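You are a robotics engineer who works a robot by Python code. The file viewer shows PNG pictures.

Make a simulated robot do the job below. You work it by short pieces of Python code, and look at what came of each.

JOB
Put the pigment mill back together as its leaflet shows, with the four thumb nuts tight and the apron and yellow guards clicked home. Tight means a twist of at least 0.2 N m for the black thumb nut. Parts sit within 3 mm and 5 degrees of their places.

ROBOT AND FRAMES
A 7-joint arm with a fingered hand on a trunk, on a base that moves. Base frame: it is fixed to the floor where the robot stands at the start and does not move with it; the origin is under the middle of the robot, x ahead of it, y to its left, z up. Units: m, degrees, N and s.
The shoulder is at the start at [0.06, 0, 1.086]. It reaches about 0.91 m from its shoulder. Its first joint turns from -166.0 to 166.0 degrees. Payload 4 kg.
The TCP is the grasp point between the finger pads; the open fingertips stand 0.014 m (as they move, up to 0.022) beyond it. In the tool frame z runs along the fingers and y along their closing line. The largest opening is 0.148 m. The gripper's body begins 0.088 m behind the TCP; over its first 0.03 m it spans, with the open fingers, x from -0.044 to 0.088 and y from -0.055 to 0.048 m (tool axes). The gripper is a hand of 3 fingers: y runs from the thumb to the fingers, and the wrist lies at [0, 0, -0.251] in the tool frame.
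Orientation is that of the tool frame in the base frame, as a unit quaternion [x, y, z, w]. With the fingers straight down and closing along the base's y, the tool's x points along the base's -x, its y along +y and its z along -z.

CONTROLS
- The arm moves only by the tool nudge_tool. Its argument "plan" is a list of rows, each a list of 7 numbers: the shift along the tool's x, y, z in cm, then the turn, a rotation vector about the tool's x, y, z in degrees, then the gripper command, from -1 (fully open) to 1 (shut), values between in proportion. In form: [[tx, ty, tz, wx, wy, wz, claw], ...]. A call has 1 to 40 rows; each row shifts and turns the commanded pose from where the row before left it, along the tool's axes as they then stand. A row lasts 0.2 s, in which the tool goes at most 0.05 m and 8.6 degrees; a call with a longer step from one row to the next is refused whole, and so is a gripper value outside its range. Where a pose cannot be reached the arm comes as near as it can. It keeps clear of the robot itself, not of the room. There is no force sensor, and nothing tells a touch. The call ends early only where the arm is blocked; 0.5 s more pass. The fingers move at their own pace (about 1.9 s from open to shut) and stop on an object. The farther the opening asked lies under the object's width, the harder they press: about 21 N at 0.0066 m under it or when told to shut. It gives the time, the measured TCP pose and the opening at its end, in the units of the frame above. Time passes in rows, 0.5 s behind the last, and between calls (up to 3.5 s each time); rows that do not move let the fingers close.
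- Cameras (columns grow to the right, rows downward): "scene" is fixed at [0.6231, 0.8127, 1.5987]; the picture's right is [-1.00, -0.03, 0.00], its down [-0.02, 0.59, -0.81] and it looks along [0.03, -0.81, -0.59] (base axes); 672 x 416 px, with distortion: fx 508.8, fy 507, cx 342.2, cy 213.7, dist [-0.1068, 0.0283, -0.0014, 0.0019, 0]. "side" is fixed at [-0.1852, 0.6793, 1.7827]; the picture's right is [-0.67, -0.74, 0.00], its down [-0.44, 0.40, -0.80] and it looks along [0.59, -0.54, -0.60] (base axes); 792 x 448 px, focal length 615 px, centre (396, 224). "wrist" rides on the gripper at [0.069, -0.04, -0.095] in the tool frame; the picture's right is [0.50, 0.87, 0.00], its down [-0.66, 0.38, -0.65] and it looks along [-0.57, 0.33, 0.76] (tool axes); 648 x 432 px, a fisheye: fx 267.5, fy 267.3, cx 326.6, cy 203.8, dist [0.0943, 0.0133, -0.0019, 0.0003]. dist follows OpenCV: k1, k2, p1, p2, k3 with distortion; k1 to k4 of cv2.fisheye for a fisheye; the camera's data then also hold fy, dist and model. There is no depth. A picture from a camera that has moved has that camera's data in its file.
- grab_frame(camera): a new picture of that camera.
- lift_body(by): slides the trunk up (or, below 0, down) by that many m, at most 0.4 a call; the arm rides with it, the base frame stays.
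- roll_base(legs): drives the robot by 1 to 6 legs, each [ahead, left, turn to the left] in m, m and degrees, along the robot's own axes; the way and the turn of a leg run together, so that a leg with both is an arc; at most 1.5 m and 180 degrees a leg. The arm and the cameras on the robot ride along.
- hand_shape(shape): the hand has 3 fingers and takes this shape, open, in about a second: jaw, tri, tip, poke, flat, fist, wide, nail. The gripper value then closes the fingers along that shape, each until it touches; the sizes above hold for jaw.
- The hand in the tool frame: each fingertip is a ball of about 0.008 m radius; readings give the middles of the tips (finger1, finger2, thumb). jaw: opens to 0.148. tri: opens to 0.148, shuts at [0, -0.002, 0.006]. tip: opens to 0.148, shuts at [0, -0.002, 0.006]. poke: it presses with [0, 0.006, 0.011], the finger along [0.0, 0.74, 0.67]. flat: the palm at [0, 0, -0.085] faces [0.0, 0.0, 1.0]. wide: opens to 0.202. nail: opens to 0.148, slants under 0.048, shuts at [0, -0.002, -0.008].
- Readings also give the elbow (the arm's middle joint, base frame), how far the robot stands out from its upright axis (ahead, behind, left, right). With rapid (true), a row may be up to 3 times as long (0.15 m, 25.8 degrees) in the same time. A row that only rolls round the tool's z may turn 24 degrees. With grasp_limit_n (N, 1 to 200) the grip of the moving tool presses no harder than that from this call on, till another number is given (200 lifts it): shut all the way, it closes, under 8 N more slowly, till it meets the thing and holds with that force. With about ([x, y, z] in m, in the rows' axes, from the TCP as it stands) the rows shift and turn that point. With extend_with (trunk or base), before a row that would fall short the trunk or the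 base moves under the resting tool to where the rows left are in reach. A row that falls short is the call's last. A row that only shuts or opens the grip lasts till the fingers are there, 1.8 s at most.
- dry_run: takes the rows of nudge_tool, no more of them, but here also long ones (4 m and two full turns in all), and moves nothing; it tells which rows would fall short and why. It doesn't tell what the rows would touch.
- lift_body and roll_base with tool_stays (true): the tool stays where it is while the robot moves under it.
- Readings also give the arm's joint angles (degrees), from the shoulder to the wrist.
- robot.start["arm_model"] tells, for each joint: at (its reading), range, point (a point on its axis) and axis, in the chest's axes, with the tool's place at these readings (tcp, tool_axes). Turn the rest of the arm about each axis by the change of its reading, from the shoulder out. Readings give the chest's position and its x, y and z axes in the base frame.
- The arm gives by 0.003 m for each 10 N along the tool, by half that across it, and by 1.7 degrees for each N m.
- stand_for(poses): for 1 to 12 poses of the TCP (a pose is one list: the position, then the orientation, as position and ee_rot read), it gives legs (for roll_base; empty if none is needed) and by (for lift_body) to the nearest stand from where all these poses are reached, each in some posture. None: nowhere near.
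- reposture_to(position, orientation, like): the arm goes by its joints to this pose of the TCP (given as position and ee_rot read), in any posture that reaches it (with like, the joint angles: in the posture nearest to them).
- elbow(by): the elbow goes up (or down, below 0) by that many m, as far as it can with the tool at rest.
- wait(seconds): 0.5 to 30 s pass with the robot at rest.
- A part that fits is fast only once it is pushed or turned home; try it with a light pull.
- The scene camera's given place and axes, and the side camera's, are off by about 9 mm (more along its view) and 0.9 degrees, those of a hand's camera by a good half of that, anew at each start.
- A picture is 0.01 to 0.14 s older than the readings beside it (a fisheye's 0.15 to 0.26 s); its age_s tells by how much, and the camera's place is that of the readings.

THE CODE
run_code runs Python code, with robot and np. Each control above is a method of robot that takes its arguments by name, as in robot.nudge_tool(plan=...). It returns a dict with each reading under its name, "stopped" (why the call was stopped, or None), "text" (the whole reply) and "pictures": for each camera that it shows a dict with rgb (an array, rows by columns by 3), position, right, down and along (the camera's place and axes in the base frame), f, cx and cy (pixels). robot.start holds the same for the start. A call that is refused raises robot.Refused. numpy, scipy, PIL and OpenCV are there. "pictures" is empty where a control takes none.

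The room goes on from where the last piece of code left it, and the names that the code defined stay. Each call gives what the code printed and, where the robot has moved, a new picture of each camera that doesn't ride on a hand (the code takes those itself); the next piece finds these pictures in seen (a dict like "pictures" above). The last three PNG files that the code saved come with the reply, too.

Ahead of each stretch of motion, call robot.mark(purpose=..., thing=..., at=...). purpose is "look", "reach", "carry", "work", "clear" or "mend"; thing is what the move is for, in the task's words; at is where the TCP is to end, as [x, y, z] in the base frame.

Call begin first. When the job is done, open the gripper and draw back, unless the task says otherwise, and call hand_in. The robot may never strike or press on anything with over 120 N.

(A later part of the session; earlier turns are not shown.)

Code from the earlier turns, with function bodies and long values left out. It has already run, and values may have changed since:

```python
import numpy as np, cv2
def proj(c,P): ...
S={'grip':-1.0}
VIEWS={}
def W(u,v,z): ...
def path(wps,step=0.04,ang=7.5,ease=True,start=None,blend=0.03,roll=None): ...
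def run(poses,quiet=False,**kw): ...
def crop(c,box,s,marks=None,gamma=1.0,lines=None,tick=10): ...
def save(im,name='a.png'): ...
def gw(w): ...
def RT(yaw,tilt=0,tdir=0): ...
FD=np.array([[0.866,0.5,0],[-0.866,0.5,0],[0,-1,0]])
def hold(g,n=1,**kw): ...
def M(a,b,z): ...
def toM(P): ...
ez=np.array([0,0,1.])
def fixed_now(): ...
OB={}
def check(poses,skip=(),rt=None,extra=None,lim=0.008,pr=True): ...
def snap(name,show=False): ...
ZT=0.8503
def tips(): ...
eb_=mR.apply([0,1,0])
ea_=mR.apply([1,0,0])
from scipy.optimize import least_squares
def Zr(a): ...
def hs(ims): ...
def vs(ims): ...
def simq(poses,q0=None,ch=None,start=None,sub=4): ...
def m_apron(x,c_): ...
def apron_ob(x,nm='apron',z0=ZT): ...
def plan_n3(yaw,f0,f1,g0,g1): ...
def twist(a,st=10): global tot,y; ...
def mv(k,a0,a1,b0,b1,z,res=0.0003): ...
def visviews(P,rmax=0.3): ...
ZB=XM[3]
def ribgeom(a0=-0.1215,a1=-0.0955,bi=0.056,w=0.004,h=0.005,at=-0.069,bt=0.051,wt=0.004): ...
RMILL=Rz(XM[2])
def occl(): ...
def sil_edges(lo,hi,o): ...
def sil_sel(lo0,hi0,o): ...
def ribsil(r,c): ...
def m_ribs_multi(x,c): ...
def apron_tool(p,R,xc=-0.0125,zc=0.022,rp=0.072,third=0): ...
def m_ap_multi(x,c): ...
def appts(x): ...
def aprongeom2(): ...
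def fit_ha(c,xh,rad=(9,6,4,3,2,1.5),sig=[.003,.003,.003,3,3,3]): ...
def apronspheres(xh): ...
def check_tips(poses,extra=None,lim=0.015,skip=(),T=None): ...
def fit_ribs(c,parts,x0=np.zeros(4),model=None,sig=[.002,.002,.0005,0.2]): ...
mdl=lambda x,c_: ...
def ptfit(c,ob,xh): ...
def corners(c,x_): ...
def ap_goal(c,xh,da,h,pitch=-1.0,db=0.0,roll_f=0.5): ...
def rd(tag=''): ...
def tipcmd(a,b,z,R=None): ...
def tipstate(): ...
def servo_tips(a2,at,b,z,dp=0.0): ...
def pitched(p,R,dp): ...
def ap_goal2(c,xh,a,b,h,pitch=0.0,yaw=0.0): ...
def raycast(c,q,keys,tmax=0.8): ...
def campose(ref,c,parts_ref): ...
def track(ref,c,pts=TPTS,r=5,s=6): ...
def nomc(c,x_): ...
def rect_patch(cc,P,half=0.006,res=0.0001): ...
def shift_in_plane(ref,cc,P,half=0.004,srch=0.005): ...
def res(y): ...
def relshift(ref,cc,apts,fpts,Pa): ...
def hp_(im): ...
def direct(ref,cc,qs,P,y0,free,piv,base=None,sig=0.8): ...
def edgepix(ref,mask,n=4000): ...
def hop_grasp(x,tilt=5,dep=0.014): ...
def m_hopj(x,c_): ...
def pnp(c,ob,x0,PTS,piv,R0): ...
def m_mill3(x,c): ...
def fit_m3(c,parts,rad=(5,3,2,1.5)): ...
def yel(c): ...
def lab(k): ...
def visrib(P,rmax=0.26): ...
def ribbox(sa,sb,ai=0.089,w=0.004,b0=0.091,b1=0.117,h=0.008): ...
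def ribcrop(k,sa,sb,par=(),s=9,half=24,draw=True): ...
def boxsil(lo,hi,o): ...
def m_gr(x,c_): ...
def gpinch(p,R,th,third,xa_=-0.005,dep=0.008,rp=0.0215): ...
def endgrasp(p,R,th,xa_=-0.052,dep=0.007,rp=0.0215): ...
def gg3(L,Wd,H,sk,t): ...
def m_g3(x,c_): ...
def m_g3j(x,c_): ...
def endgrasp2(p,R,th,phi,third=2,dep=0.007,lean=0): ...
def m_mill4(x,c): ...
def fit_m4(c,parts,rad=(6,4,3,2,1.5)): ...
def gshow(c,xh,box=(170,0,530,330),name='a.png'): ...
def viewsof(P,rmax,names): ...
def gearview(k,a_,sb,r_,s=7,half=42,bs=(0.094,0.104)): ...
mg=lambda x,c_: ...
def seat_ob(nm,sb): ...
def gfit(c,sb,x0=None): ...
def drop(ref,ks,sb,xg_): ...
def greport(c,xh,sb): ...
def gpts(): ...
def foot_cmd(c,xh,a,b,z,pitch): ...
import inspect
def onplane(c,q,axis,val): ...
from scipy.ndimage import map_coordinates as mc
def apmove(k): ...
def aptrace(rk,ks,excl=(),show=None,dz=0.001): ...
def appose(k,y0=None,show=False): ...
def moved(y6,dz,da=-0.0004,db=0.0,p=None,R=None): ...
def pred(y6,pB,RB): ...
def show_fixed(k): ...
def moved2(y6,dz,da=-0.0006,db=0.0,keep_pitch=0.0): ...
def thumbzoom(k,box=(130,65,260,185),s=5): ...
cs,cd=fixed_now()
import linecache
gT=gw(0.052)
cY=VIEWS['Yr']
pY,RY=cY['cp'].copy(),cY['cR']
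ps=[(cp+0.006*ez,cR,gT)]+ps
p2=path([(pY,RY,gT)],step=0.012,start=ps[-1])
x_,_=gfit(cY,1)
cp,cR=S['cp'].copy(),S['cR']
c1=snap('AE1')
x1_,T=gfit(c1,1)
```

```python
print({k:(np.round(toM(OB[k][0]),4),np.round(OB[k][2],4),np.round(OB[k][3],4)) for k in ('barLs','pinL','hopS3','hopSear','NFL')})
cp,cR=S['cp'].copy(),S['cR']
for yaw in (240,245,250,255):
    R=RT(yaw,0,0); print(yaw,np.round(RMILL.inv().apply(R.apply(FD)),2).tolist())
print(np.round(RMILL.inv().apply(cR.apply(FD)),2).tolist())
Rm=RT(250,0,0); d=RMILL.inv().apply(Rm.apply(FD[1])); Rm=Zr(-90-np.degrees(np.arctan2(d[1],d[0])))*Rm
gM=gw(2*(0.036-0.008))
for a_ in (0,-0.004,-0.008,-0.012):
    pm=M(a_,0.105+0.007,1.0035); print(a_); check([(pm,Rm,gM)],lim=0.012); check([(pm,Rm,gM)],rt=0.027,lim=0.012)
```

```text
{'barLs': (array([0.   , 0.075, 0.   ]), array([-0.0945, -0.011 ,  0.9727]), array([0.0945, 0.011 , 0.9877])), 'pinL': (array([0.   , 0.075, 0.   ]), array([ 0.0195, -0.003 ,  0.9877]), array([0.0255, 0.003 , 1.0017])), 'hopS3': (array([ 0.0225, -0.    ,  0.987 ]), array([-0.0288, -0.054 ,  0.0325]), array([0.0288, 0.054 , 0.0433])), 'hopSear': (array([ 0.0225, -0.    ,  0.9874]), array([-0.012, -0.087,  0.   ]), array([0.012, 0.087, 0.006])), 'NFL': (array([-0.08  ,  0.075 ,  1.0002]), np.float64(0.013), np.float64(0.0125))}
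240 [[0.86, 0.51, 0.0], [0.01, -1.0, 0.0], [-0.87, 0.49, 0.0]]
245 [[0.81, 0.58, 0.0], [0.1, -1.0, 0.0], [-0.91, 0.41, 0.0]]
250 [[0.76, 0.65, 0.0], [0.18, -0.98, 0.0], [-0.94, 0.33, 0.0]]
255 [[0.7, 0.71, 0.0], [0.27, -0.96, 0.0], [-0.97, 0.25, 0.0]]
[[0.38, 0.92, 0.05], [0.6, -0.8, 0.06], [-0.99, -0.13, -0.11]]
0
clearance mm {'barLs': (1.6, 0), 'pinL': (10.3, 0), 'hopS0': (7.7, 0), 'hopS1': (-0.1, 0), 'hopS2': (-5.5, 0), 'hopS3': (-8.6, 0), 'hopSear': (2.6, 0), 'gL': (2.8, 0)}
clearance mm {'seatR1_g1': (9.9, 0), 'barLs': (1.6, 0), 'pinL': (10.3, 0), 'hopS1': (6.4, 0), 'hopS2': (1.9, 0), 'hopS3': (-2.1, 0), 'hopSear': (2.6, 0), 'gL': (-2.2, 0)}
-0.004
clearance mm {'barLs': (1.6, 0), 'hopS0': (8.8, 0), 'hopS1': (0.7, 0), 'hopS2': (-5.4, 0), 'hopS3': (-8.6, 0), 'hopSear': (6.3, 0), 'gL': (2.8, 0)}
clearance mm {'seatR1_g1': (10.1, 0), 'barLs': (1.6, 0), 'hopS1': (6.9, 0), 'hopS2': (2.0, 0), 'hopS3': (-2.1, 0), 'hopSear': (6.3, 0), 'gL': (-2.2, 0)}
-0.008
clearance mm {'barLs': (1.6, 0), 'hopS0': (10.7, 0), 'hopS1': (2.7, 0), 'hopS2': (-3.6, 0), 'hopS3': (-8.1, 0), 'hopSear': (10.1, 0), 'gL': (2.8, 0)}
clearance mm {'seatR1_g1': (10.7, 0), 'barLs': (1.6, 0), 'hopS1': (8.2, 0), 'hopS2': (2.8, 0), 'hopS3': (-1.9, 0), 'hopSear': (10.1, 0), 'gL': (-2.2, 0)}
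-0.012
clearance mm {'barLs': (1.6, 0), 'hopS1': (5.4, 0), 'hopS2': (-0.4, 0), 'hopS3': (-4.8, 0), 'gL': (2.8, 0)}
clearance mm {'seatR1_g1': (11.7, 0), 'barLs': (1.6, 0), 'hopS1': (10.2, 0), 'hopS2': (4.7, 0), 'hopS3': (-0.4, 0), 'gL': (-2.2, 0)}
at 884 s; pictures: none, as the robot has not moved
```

```python
gM=gw(2*(0.038-0.008)); off=toM(c1['P'])-toM(c1['tp'])
pm=M(-0.026,0.1115,1.004)
check([(pm,Rm,gM)],lim=0.012); check([(pm+ez*h,Rm,gM) for h in (0,0.01,0.02,0.03)],rt=0.026,lim=0.012)
p_dn=cp-0.0048*ez-0.001*ea_
pa=[(cp-0.0025*ez-0.0005*ea_,cR,1.0),(p_dn,cR,1.0),(p_dn,cR,1.0),(p_dn,cR,gT)]
pb=path([(p_dn+0.034*ez+0.001*ea_,cR,gT),(pm+0.034*ez,Rm,gM),(pm+0.018*ez,Rm,gM)],start=pa[-1],step=0.016,ang=7.5,blend=0.016); pc_=path([(pm,Rm,gM)],start=pb[-1],step=0.009)
check(pb+pc_,lim=0.009); Q,E,e=simq(pa+pb+pc_); print(len(pb),len(pc_),e,np.round(Q[-1]))
for p,R,g in pb: print(np.round(toM(p)*1000),round((1-g)*74),end='; ')
```

```text
clearance mm {'barLs': (2.1, 0), 'hopS3': (8.8, 0), 'gL': (3.3, 0)}
clearance mm {'barLs': (2.1, 0), 'hopS3': (10.7, 0), 'gL': (-2.7, 0)}
clearance mm {'barLs': (2.1, 12), 'NFL': (7.1, 0), 'hopS3': (8.8, 12), 'gL': (3.3, 12), 'gL_a': (8.2, 0)}
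9 4 6.21046914653971e-07 [ 19.   7.  44. 105.  -5.  70.  57.]
[ -72.  101. 1011.] 52; [ -72.  101. 1027.] 52; [ -67.  102. 1037.] 53; [ -58.  104. 1037.] 54; [ -49.  106. 1038.] 56; [ -41.  108. 1038.] 57; [ -32.  110. 1038.] 59; [ -26.  112. 1030.] 60; [ -26.  112. 1022.] 60;
at 884 s; pictures: none, as the robot has not moved
```

```python
robot.mark(purpose='mend',thing='left yellow guard (set down, take it near its middle)',at=pm.tolist())
run(pa,grasp_limit_n=1,quiet=True); c=snap('AE3'); x_,_=gfit(VIEWS['AE0'],1); drop(VIEWS['AE0'],['AE3'],1,x_)
run(pb+[pb[-1]]*2,grasp_limit_n=200); print(tips())
c=snap('AF0'); x_,T=gfit(c,1,(M(0,0.105,ZB),RMILL)); gshow(c,x_)
```

```text
mill [-0.9656  1.0014] -0.010223011037980512 2.642597810367468 [0.0641 0.1356] (244, 0.2335678371130991)
near foot [-87.7 104.4   0.6] far foot [ 87.7 106.2   1.7] top mid [ -0.5 105.8  82.8] deg [-0.36 -0.38  0.56]
inner tip [-50.5  74.3 997.5] to nut axis 29.5
q (245, 0.13460998019533146) tips on guard [[-56.1, 27.3, 75.7], [-50.3, -31.0, 75.9], [-103.5, -7.0, 71.3]]
AE3 fixed [ 0.7 -0.1 -0.1] 0.087 | z only 0.8 0.077 | 6dof [ 0.21 -0.29  0.02] [ 0.35  0.4  -0.5 ] 0.059
t 888.3 stop None p [0.5511 0.0228 1.0223] err mm [1.6 0.9 0.3] deg [0.11 0.23 0.24] w 0.0601 q [19.0, 6.7, 43.3, 101.8, -4.5, 73.5, 56.0] trunk [-0.434, 0.156]
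[[33.2, 19.2, 5.9], [-33.6, 18.6, 5.9], [-0.3, -38.1, 6.6]]
mill [1.7666 0.5611] 0.018611968830085868 1.1359725697497574 [0.1256 0.1071] (247, 0.28204065304518816)
near foot [-87.8 105.2   1.8] far foot [ 87.6 105.6   1.7] top mid [ -0.  105.5  83.4] deg [-0.08  0.05  0.11]
inner tip [ -27.3   73.4 1015.4] to nut axis 52.8
q (197, 0.1599750204894225) tips on guard [[6.5, 25.5, 93.1], [-27.3, -32.1, 93.0], [-59.8, 25.1, 92.4]]
at 888 s; pictures: scene, side, a.png
```

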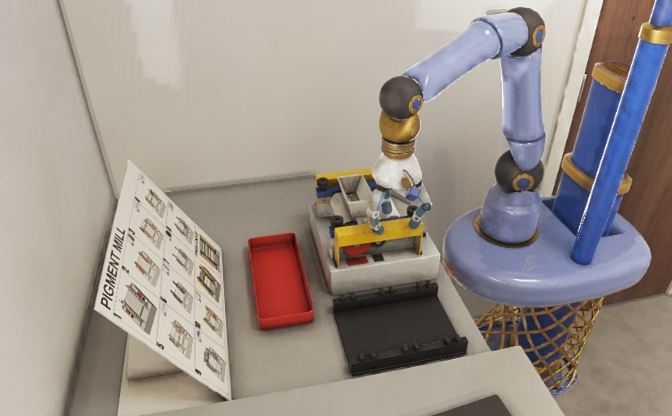

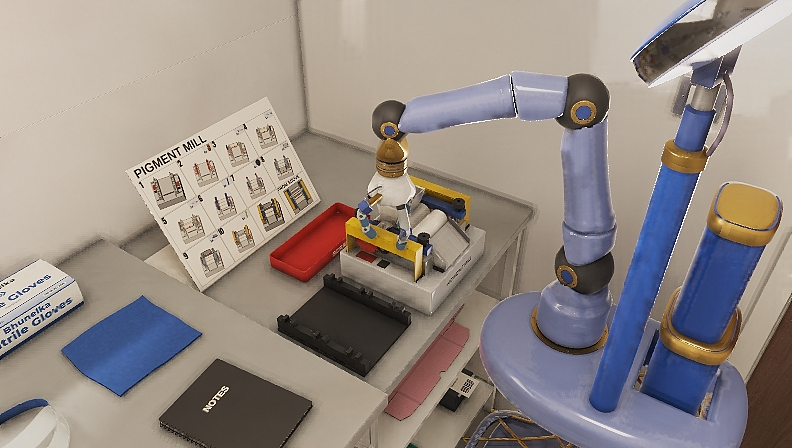

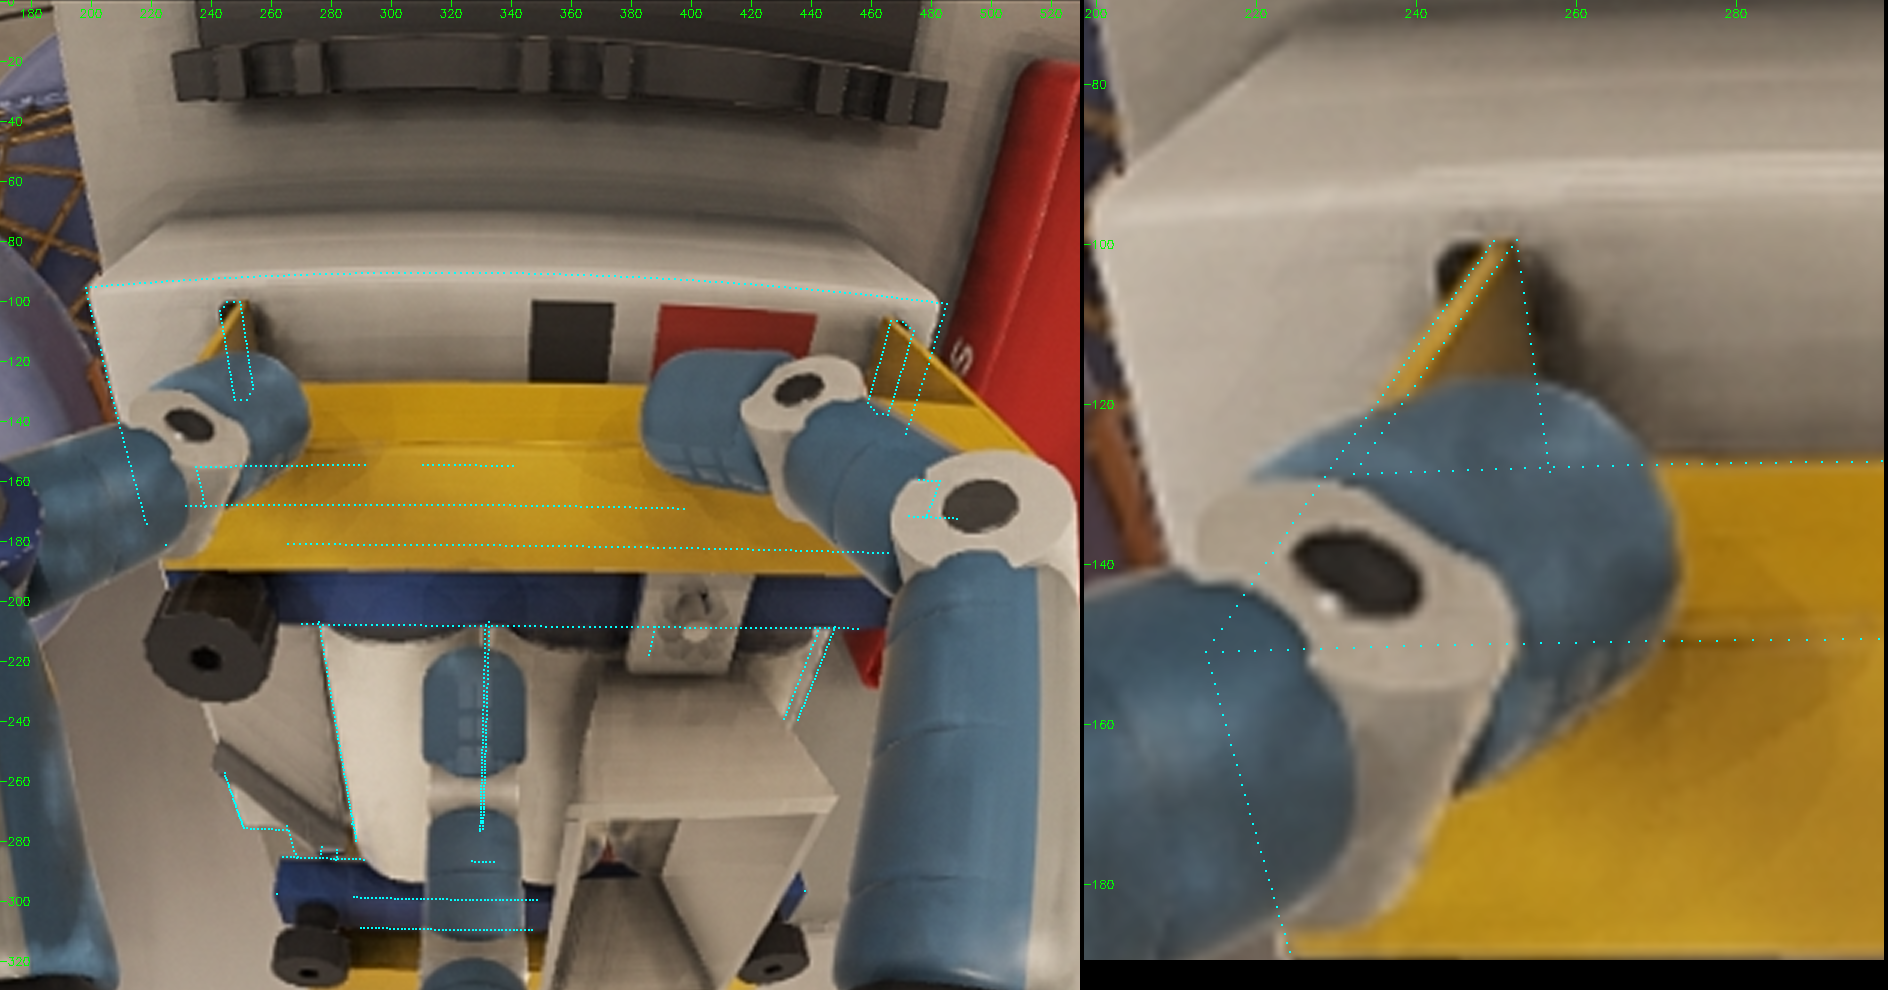

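```python
cs_old,cd_old=cs,cd; cs2,cd2=fixed_now()
def subshift(A,B,x,y,rx=5,ry=5,ch='y'):
    f=lambda im:(im[...,0].astype(np.float32)+im[...,1]-2*im[...,2].astype(np.float32))/2 if ch=='y' else im.astype(np.float32).mean(2)
    a,b=cv2.GaussianBlur(f(A),(0,0),0.7),cv2.GaussianBlur(f(B),(0,0),0.7); yy_,xx_=np.mgrid[y-ry:y+ry+1,x-rx:x+rx+1].astype(float); a0=mc(a,[yy_,xx_],order=3).ravel()
    so=least_squares(lambda z:np.r_[z[2]*mc(b,[yy_+z[1],xx_+z[0]],order=3).ravel()+z[3]-a0,z[:2]*3],[0,0,1,0.]); return np.round(so.x[:2],2).tolist(),round(float(np.sqrt(np.mean(so.fun**2))),1)
def guardshift(c_old,c_new):
    for nm,P,ch in (('far top',M(0.0877,0.118,1.002),'y'),('far skirt',M(0.08,0.118,0.9747),'y'),('far foot',M(0.0877,0.118,ZB),'y'),('near top',M(-0.0877,0.118,1.002),'y'),('near skirt',M(-0.08,0.118,0.9747),'y'),('near foot',M(-0.0877,0.118,ZB),'y'),('mid skirt',M(0.02,0.118,0.9747),'y'),('ref base',M(-0.1315,0.124,ZT),'g'),('ref tray',W(0.707,-0.048,ZT+0.03),'g'),('ref mark',M(0.03,0.11,ZB),'g')):
        q=np.ravel(proj(c_old,P)); print(nm,np.round(q),subshift(c_old['rgb'],c_new['rgb'],int(round(q[0])),int(round(q[1])),ch=ch),'px per mm up',np.round(np.ravel(proj(c_old,P+0.001*ez))-q,2))
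print('scene'); guardshift(cs_old,cs2); print('side'); guardshift(cd_old,cd2)
save(vs([hs([crop(c_,(325,205,440,280),8) for c_ in (cs_old,cs2)]),hs([crop(c_,(335,205,440,290),8) for c_ in (cd_old,cd2)])]),'a.png')
```

```text
scene
far top [337. 236.] ([-0.02, -0.42], 5.6) px per mm up [-0.01 -0.41]
far skirt [341. 246.] ([0.0, 0.0], 6.6) px per mm up [-0.  -0.4]
far foot [338. 267.] ([0.0, 0.0], 1.6) px per mm up [-0.01 -0.37]
near top [423. 224.] ([1.37, 1.07], 31.3) px per mm up [ 0.04 -0.4 ]
near skirt [419. 235.] ([0.0, 0.0], 7.4) px per mm up [ 0.04 -0.39]
near foot [420. 255.] ([0.0, 0.0], 1.7) px per mm up [ 0.04 -0.37]
mid skirt [371. 242.] ([0.0, 0.0], 6.1) px per mm up [ 0.01 -0.39]
ref base [437. 278.] ([0.0, 0.0], 0.7) px per mm up [ 0.05 -0.34]
ref tray [317. 312.] ([0.0, 0.0], 0.7) px per mm up [-0.02 -0.36]
ref mark [364. 261.] ([0.0, 0.0], 3.0) px per mm up [ 0.01 -0.37]
side
far top [345. 222.] ([0.0, 0.0], 5.1) px per mm up [-0.02 -0.38]
far skirt [349. 234.] ([0.0, 0.0], 6.4) px per mm up [-0.02 -0.37]
far foot [347. 252.] ([0.0, 0.0], 2.7) px per mm up [-0.02 -0.35]
near top [416. 251.] ([0.0, 0.0], 5.9) px per mm up [ 0.01 -0.39]
near skirt [412. 260.] ([0.0, 0.0], 6.1) px per mm up [ 0.01 -0.38]
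near foot [415. 282.] ([0.0, 0.0], 1.1) px per mm up [ 0.01 -0.36]
mid skirt [372. 243.] ([0.0, 0.0], 22.9) px per mm up [-0.01 -0.37]
ref base [430. 316.] ([0.0, 0.0], 0.7) px per mm up [ 0.02 -0.34]
ref tray [306. 275.] ([0.0, 0.0], 0.6) px per mm up [-0.04 -0.34]
ref mark [370. 259.] ([0.0, 0.0], 3.1) px per mm up [-0.01 -0.35]
at 888 s; pictures: a.png
```

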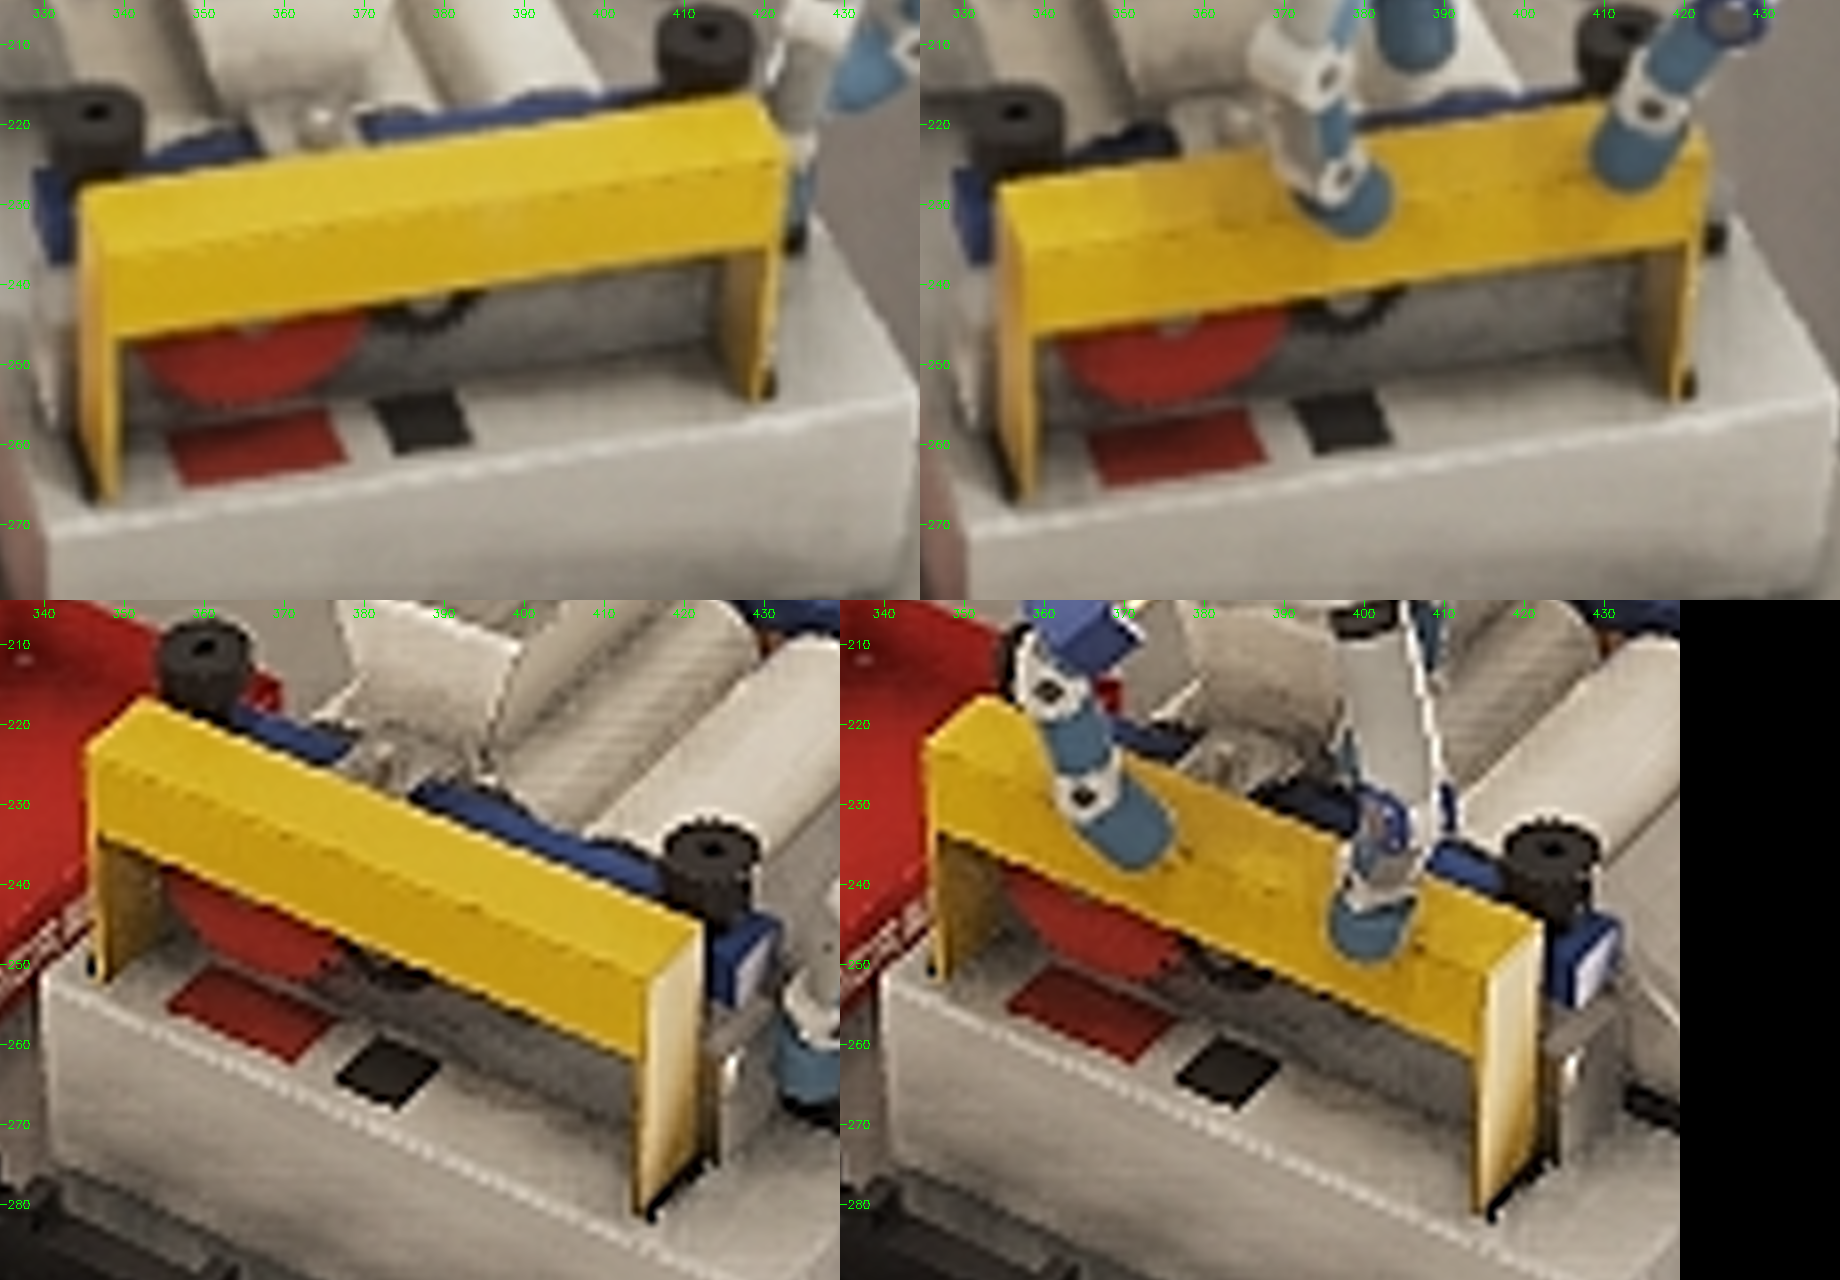

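```python
def subshift(A,B,x,y,rx=5,ry=5,ch='y'):
    f=lambda im:(im[...,0].astype(float)+im[...,1]-2*im[...,2].astype(float))/2 if ch=='y' else im.astype(float).mean(2)
    w=lambda im:cv2.GaussianBlur(f(im[y-20:y+21,x-20:x+21]),(0,0),0.7); a,b=w(A),w(B); yy_,xx_=np.mgrid[20-ry:21+ry,20-rx:21+rx].astype(float); a0=mc(a,[yy_,xx_],order=3).ravel()
    so=least_squares(lambda z:np.r_[z[2]*mc(b,[yy_+z[1],xx_+z[0]],order=3).ravel()+z[3]-a0,z[:2]*3],[0.01,0.01,1,0.]); return np.round(so.x[:2],2).tolist(),round(float(np.sqrt(np.mean(so.fun**2))),1)
print('scene'); guardshift(cs_old,cs2); print('side'); guardshift(cd_old,cd2)
```

```text
scene
far top [337. 236.] ([0.54, 1.35], 4.0) px per mm up [-0.01 -0.41]
far skirt [341. 246.] ([-0.11, -0.35], 5.1) px per mm up [-0.  -0.4]
far foot [338. 267.] ([-0.15, -0.31], 1.0) px per mm up [-0.01 -0.37]
near top [423. 224.] ([0.64, 5.94], 22.0) px per mm up [ 0.04 -0.4 ]
near skirt [419. 235.] ([0.28, -0.06], 6.2) px per mm up [ 0.04 -0.39]
near foot [420. 255.] ([0.16, -0.23], 1.1) px per mm up [ 0.04 -0.37]
mid skirt [371. 242.] ([0.52, -0.45], 2.5) px per mm up [ 0.01 -0.39]
ref base [437. 278.] ([-0.03, -0.03], 0.6) px per mm up [ 0.05 -0.34]
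ref tray [317. 312.] ([0.07, 0.06], 0.6) px per mm up [-0.02 -0.36]
ref mark [364. 261.] ([0.0, 0.13], 2.5) px per mm up [ 0.01 -0.37]
side
far top [345. 222.] ([-0.1, -0.58], 2.0) px per mm up [-0.02 -0.38]
far skirt [349. 234.] ([-0.34, -0.61], 2.5) px per mm up [-0.02 -0.37]
far foot [347. 252.] ([-0.19, -0.15], 2.3) px per mm up [-0.02 -0.35]
near top [416. 251.] ([-0.28, -0.45], 2.6) px per mm up [ 0.01 -0.39]
near skirt [412. 260.] ([-0.42, -0.43], 3.3) px per mm up [ 0.01 -0.38]
near foot [415. 282.] ([-0.18, 0.27], 0.9) px per mm up [ 0.01 -0.36]
mid skirt [372. 243.] ([10.28, 4.16], 4.8) px per mm up [-0.01 -0.37]
ref base [430. 316.] ([0.02, -0.02], 0.7) px per mm up [ 0.02 -0.34]
ref tray [306. 275.] ([0.01, -0.01], 0.6) px per mm up [-0.04 -0.34]
ref mark [370. 259.] ([-0.04, 0.08], 2.8) px per mm up [-0.01 -0.35]
at 888 s; pictures: none, as the robot has not moved
```

```python
c=VIEWS['AF0']; x_,T=gfit(c,1,(M(0,0.105,ZB+0.001),RMILL)); cen=T.mean(0); print(cen)
cp=S['cp'].copy(); ptop=cp-cen[0]*ea_-(cen[1]-0.0003)*eb_+0.001*ez
ps=[(cp+0.005*ez,Rm,1.0),(cp+0.007*ez-0.003*eb_+0.002*ea_,Rm,1.0),(cp+0.007*ez-0.005*eb_+0.007*ea_,Rm,1.0)]
ps+=path([(ptop+0.005*ez-0.003*ea_,Rm,1.0),(ptop,Rm,1.0)],start=ps[-1],step=0.007,blend=0.006)
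check(ps[:3],rt=0.036,lim=0.01); check(ps[2:5],rt=0.022,lim=0.01); check(ps[4:]+[(ptop-0.005*ez,Rm,1)],rt=0.008,lim=0.01); print(len(ps))
robot.mark(purpose='mend',thing='left yellow guard (reach its top to press it home)',at=ptop.tolist())
run(ps+[ps[-1]]*3,grasp_limit_n=200); print(tips())
cpre=snap('AF1'); x_,T=gfit(cpre,1,(M(0,0.105,ZB+0.001),RMILL)); gshow(cpre,x_)
```

```text
mill [1.7666 0.5611] 0.018611968830085868 1.1359725697497574 [0.1256 0.1071] (247, 0.28204065304518816)
near foot [-87.8 105.2   1.8] far foot [ 87.6 105.6   1.6] top mid [ -0.  105.5  83.4] deg [-0.07  0.06  0.11]
inner tip [ -27.3   73.4 1015.4] to nut axis 52.8
q (197, 0.15664014730492826) tips on guard [[6.5, 25.5, 93.1], [-27.3, -32.1, 93.0], [-59.9, 25.1, 92.4]]
[-0.0269  0.0062  0.0928]
clearance mm {'hopS3': (5.3, 2)}
clearance mm {'hopS3': (8.3, 2)}
clearance mm {'gL': (0.6, 4)}
8
t 891.0 stop None p [0.5788 0.0244 1.0221] err mm [ 1.8  1.3 -0.9] deg [0.11 0.23 0.24] w 0.0 q [21.1, 12.1, 46.4, 96.9, -8.8, 75.0, 57.5] trunk [-0.434, 0.156]
[[10.0, 5.8, 5.9], [-6.0, 4.8, 6.6], [-0.4, -6.7, 6.9]]
mill [0.9131 2.1055] 0.0785561756597104 1.5853971559653404 [-0.3515  0.0552] (303, 0.2595656790308712)
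near foot [-87.7 103.9   2. ] far foot [ 87.7 104.2   1.9] top mid [ -0.  103.4  83.7] deg [0.45 0.01 0.12]
inner tip [   2.1   96.6 1015.5] to nut axis 84.9
q (275, 0.1592092182267627) tips on guard [[10.9, 6.6, 93.7], [2.1, -6.7, 93.0], [-5.1, 3.9, 92.8]]
at 891 s; pictures: scene, side, a.png
```

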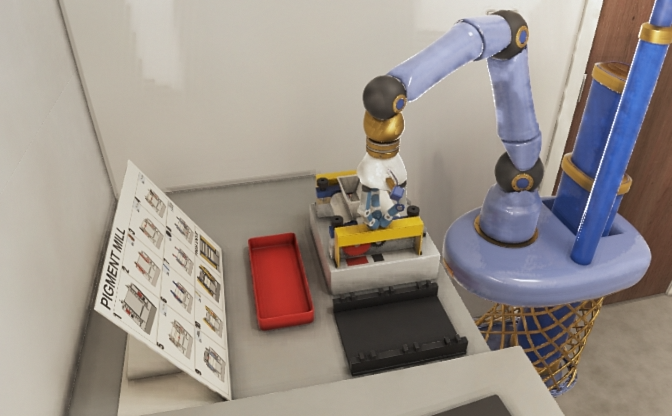

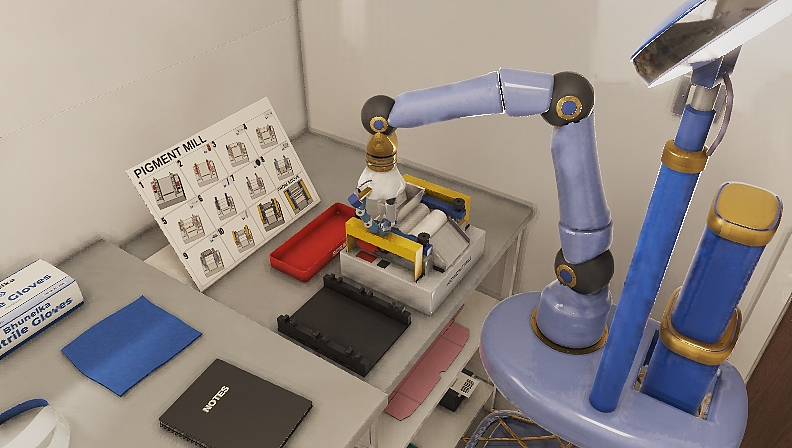

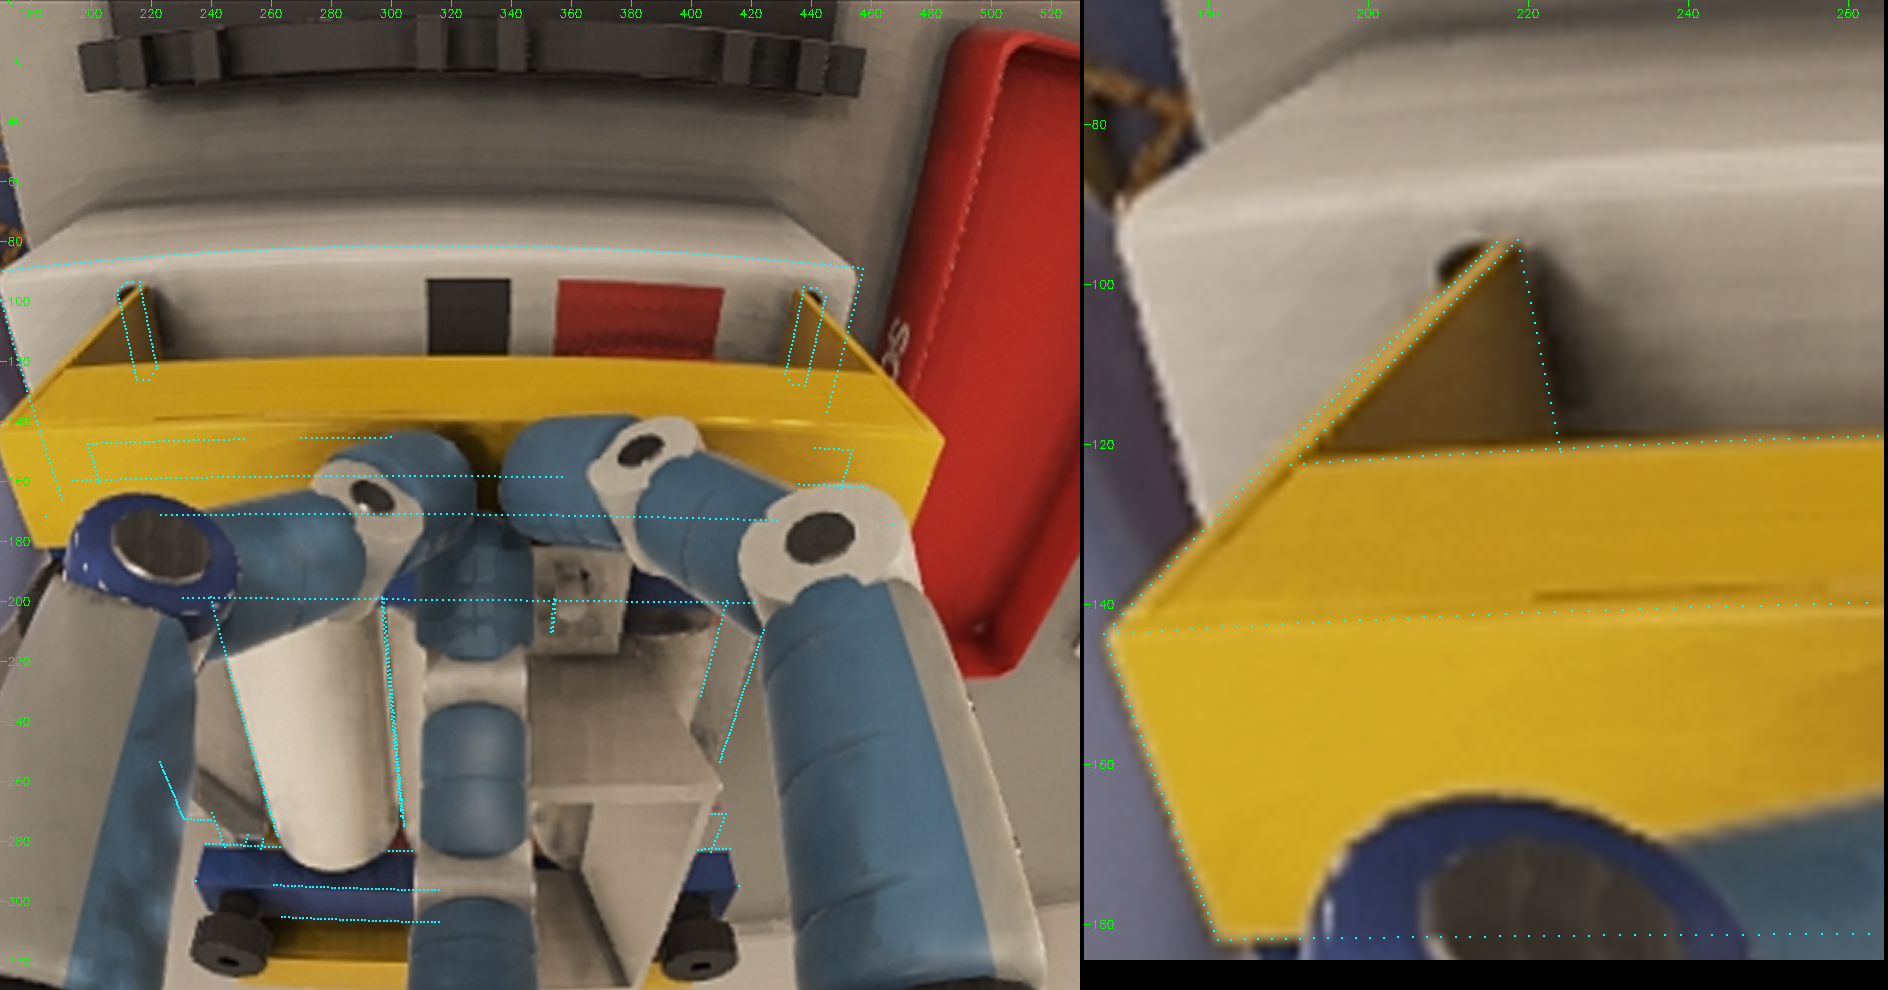

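```python
cp=S['cp'].copy()-0.0008*eb_-0.001*ea_; robot.mark(purpose='work',thing='left yellow guard (press home)',at=(S['p']-0.0061*ez).tolist())
run([(cp-ez*h,Rm,1.0) for h in (0.003,0.006,0.008,0.010,0.010,0.010,0.010)]); rd()
snap('AF2'); drop(cpre,['AF2'],1,x_)
cs3,cd3=fixed_now(); print('side vs home'); guardshift(cd_old,cd3)
```

```text
t 892.5 stop None p [0.5763 0.0215 1.0176] err mm [ 0.  -0.6  4.6] deg [-0.05  0.25  0.17] w 0.0 q [21.2, 11.9, 46.1, 98.1, -8.9, 74.0, 57.4] trunk [-0.434, 0.156]
 defl [-0.1 -0.6  4.6] tips [[1.6, 98.9, 1011.4], [-4.3, 106.9, 1011.3]] f2 [-3.7, 4.3, 6.2]
AF2 fixed [-0.   0.1  0.2] 0.072 | z only -1.35 0.074 | 6dof [-0.22 -0.02 -1.24] [-0.12  0.06 -0.22] 0.06
side vs home
far top [345. 222.] ([0.1, -0.05], 0.9) px per mm up [-0.02 -0.38]
far skirt [349. 234.] ([0.07, -0.03], 3.1) px per mm up [-0.02 -0.37]
far foot [347. 252.] ([0.03, -0.1], 1.2) px per mm up [-0.02 -0.35]
near top [416. 251.] ([-0.11, 0.14], 1.8) px per mm up [ 0.01 -0.39]
near skirt [412. 260.] ([-0.25, 0.07], 2.2) px per mm up [ 0.01 -0.38]
near foot [415. 282.] ([-0.01, -0.0], 0.7) px per mm up [ 0.01 -0.36]
mid skirt [372. 243.] ([0.02, 0.03], 1.3) px per mm up [-0.01 -0.37]
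ref base [430. 316.] ([0.02, -0.01], 0.6) px per mm up [ 0.02 -0.34]
ref tray [306. 275.] ([-0.03, 0.03], 0.5) px per mm up [-0.04 -0.34]
ref mark [370. 259.] ([-0.02, 0.01], 0.8) px per mm up [-0.01 -0.35]
at 893 s; pictures: scene, side
```

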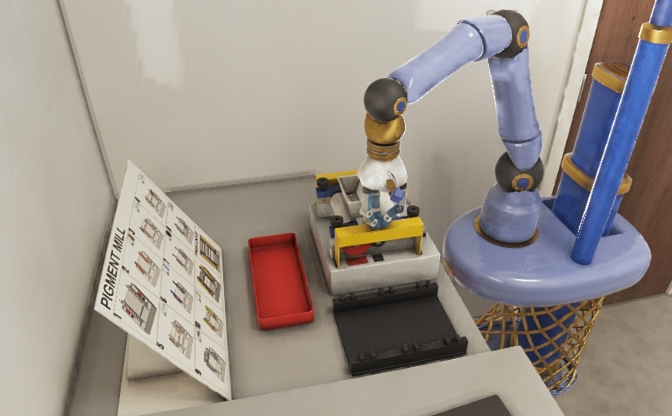

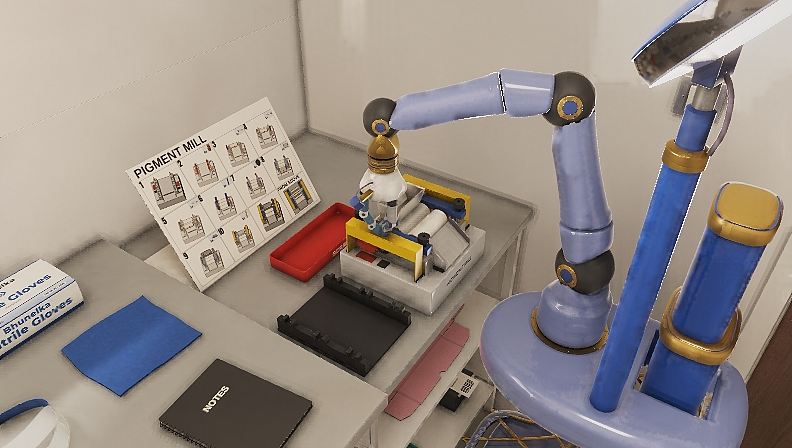

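```python
cp=S['cp'].copy(); pm2=pm+0.001*ez+0.0005*eb_
ps=[(cp+0.005*ez,Rm,1.0),(cp+0.012*ez,Rm,1.0)]
pb=path([(cp+0.017*ez-0.005*ea_,Rm,1.0),(pm2+0.024*ez,Rm,gM),(pm2+0.018*ez,Rm,gM)],start=ps[-1],step=0.008,blend=0.008); pb=[(p,R,(1.0 if i<1 else gM)) for i,(p,R,g) in enumerate(pb)]
pc_=path([(pm2,Rm,gM)],start=pb[-1],step=0.008); print(len(pb)); check(pb[2:]+pc_,lim=0.009); check(pb,rt=0.022,lim=0.009)
robot.mark(purpose='reach',thing='left yellow guard (light pull check)',at=pm2.tolist())
run(ps+pb+[pb[-1]],grasp_limit_n=200,quiet=True); print(S['r']['width'])
if S['r']['width']>0.057:
    run(pc_+[pc_[-1]]*3); c0=snap('AF3'); x_,T=gfit(c0,1,(M(0,0.105,ZB),RMILL)); gshow(c0,x_)
```

```text
6
clearance mm {'barLs': (3.1, 7), 'hopS3': (2.3, 0), 'gL': (3.8, 7)}
clearance mm {'hopS3': (6.0, 0), 'gL': (5.7, 5)}
0.0603
t 896.0 stop None p [0.5485 0.0231 1.0047] err mm [-0.9  0.8 -0.3] deg [-0.14  0.18  0.08] w 0.0603 q [21.1, 7.9, 46.3, 104.1, -5.9, 70.8, 57.5] trunk [-0.434, 0.156]
mill [0.4183 2.3825] 0.047288278162980535 1.472176897259591 [-0.2719  0.1087] (216, 0.22268113047972726)
near foot [-88.1 104.    1.4] far foot [ 87.3 103.5   1.1] top mid [ -0.3 103.4  82.9] deg [ 0.21  0.09 -0.15]
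inner tip [-26.2  72.  998. ] to nut axis 53.9
q (186, 0.21615789389732068) tips on guard [[6.8, 27.0, 76.8], [-25.8, -31.6, 76.3], [-58.6, 25.9, 77.9]]
at 896 s; pictures: scene, side, a.png
```

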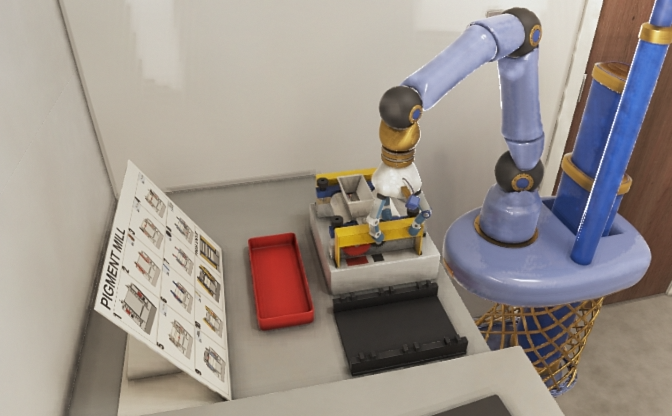

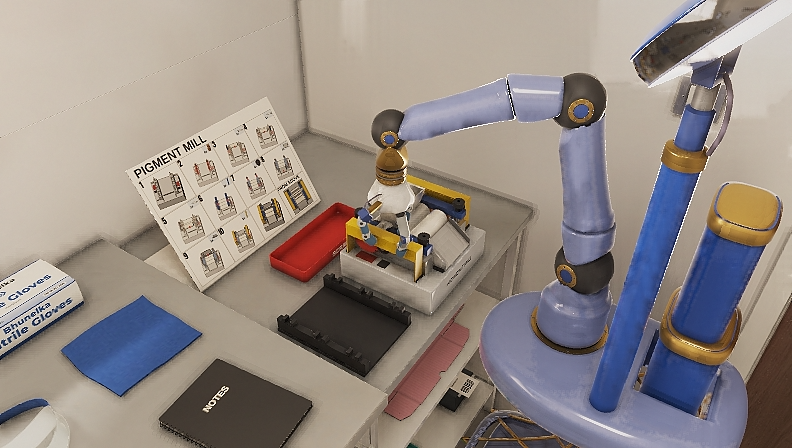

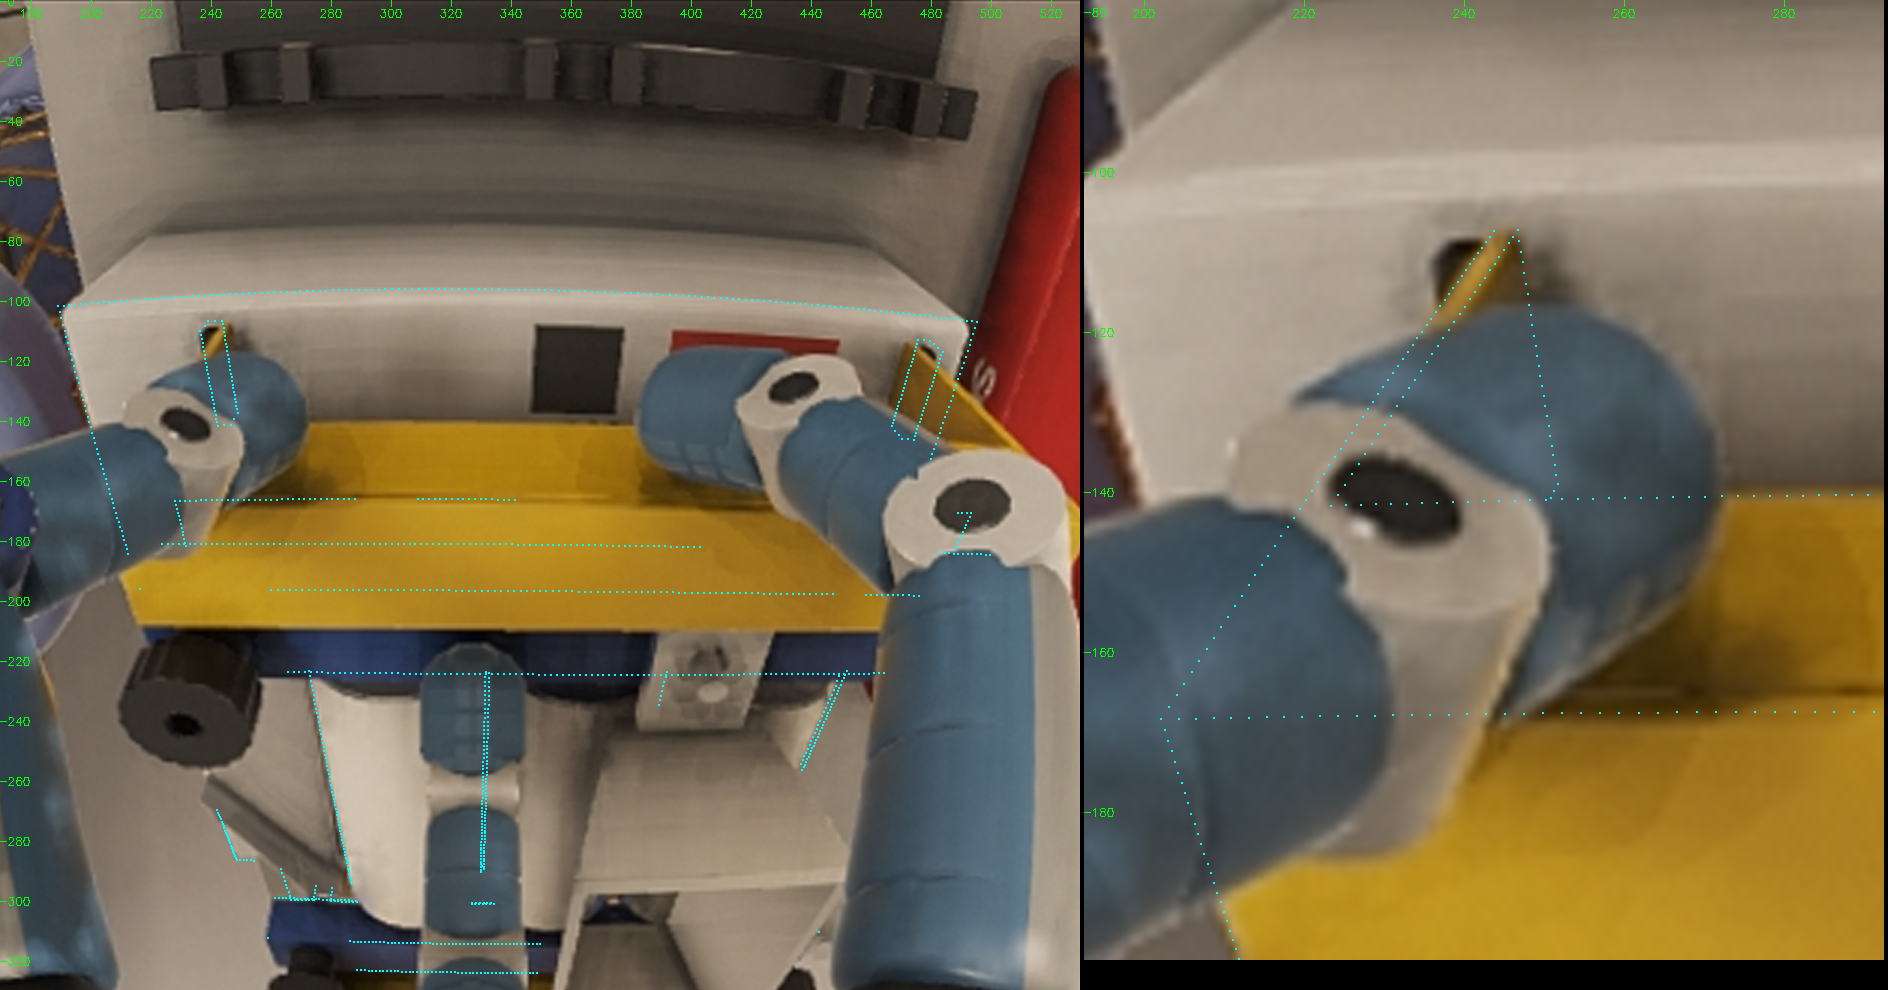

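```python
cp=S['cp'].copy(); robot.mark(purpose='work',thing='left yellow guard (light pull check)',at=(cp+ez*0.003).tolist())
hold(1.0,4,grasp_limit_n=1); print(tips()); c1=snap('AF4'); x1_,T=gfit(c1,1,(M(0,0.105,ZB),RMILL)); drop(c1,['AF3'],1,x1_)
if T[1,1]>-0.0235 and max(T[0,1],T[2,1])<0.0235:
    run([(cp+ez*h,Rm,1.0) for h in (0.001,0.002,0.003,0.003,0.003,0.003)],grasp_limit_n=1); print(tips())
    c2=snap('AF5'); drop(c1,['AF5'],1,x1_); x2_,T=gfit(c2,1,(M(0,0.105,ZB),RMILL))
    cs3,cd3=fixed_now(); guardshift(cd_old,cd3)
    save(hs([crop(VIEWS[k],(190,70,520,290),2.9) for k in ('AF4','AF5')]),'a.png')
```

```text
t 898.1 stop None p [0.5489 0.024  1.0062] err mm [-0.5  1.7  1.2] deg [-0.05  0.25  0.08] w 0.0209 q [21.1, 7.9, 46.3, 104.0, -5.8, 71.0, 57.5] trunk [-0.434, 0.156]
[[20.6, 12.1, 5.4], [-26.5, 17.5, 7.3], [0.0, -14.9, 8.0]]
mill [1.7174 1.8483] 0.05358476833908332 4.172587692793223 [ 0.1858 -0.1715] (211, 0.24617728470879188)
near foot [-88.7 101.4  -1.9] far foot [ 86.7 102.6  -3.3] top mid [ -0.3 102.1  79.1] deg [-0.08  0.46  0.4 ]
inner tip [-26.2  80.1 994.7] to nut axis 54.0
q (240, 0.15765993325752659) tips on guard [[-6.8, 21.5, 78.3], [-26.0, -21.9, 76.5], [-40.6, 17.4, 75.7]]
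AF3 fixed [-1.   1.3 -0.3] 0.092 | z only -0.64 0.196 | 6dof [ 0.1   0.78 -0.16] [ 0.35  0.43 -0.88] 0.178
t 899.5 stop None p [0.5489 0.0241 1.0087] err mm [-0.5  1.8  0.7] deg [-0.14  0.18  0.08] w 0.0233 q [21.1, 7.6, 46.3, 103.8, -5.7, 71.3, 57.4] trunk [-0.434, 0.156]
[[20.6, 12.1, 5.4], [-26.5, 17.5, 7.3], [0.4, -15.0, 7.2]]
AF5 fixed [-0.5  1.3 -0.1] 0.154 | z only 1.98 0.231 | 6dof [-0.43  1.02  2.35] [ 3.26  1.11 -0.56] 0.088
mill [1.236  0.9624] 0.03347608605991026 2.3069727396855413 [-0.0068 -0.0417] (193, 0.1599041102425102)
near foot [-88.9 105.1   4.2] far foot [ 86.5 105.3   0. ] top mid [  0.8 100.8  83.7] deg [3.12 1.37 0.03]
inner tip [-25.2  80.9 999.1] to nut axis 55.1
q (253, 0.1631804637524674) tips on guard [[-7.1, 23.5, 76.9], [-25.8, -20.1, 77.1], [-40.6, 19.4, 74.7]]
far top [345. 222.] ([0.54, -1.35], 1.6) px per mm up [-0.02 -0.38]
far skirt [349. 234.] ([0.2, -1.73], 5.0) px per mm up [-0.02 -0.37]
far foot [347. 252.] ([0.09, -0.21], 1.4) px per mm up [-0.02 -0.35]
near top [416. 251.] ([0.14, -2.73], 2.5) px per mm up [ 0.01 -0.39]
near skirt [412. 260.] ([0.1, -2.52], 2.1) px per mm up [ 0.01 -0.38]
near foot [415. 282.] ([0.02, -0.23], 1.4) px per mm up [ 0.01 -0.36]
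mid skirt [372. 243.] ([-14.5, -7.74], 7.5) px per mm up [-0.01 -0.37]
ref base [430. 316.] ([0.02, -0.01], 0.6) px per mm up [ 0.02 -0.34]
ref tray [306. 275.] ([0.01, 0.03], 0.5) px per mm up [-0.04 -0.34]
ref mark [370. 259.] ([0.0, 0.14], 3.1) px per mm up [-0.01 -0.35]
at 900 s; pictures: scene, side, a.png
```

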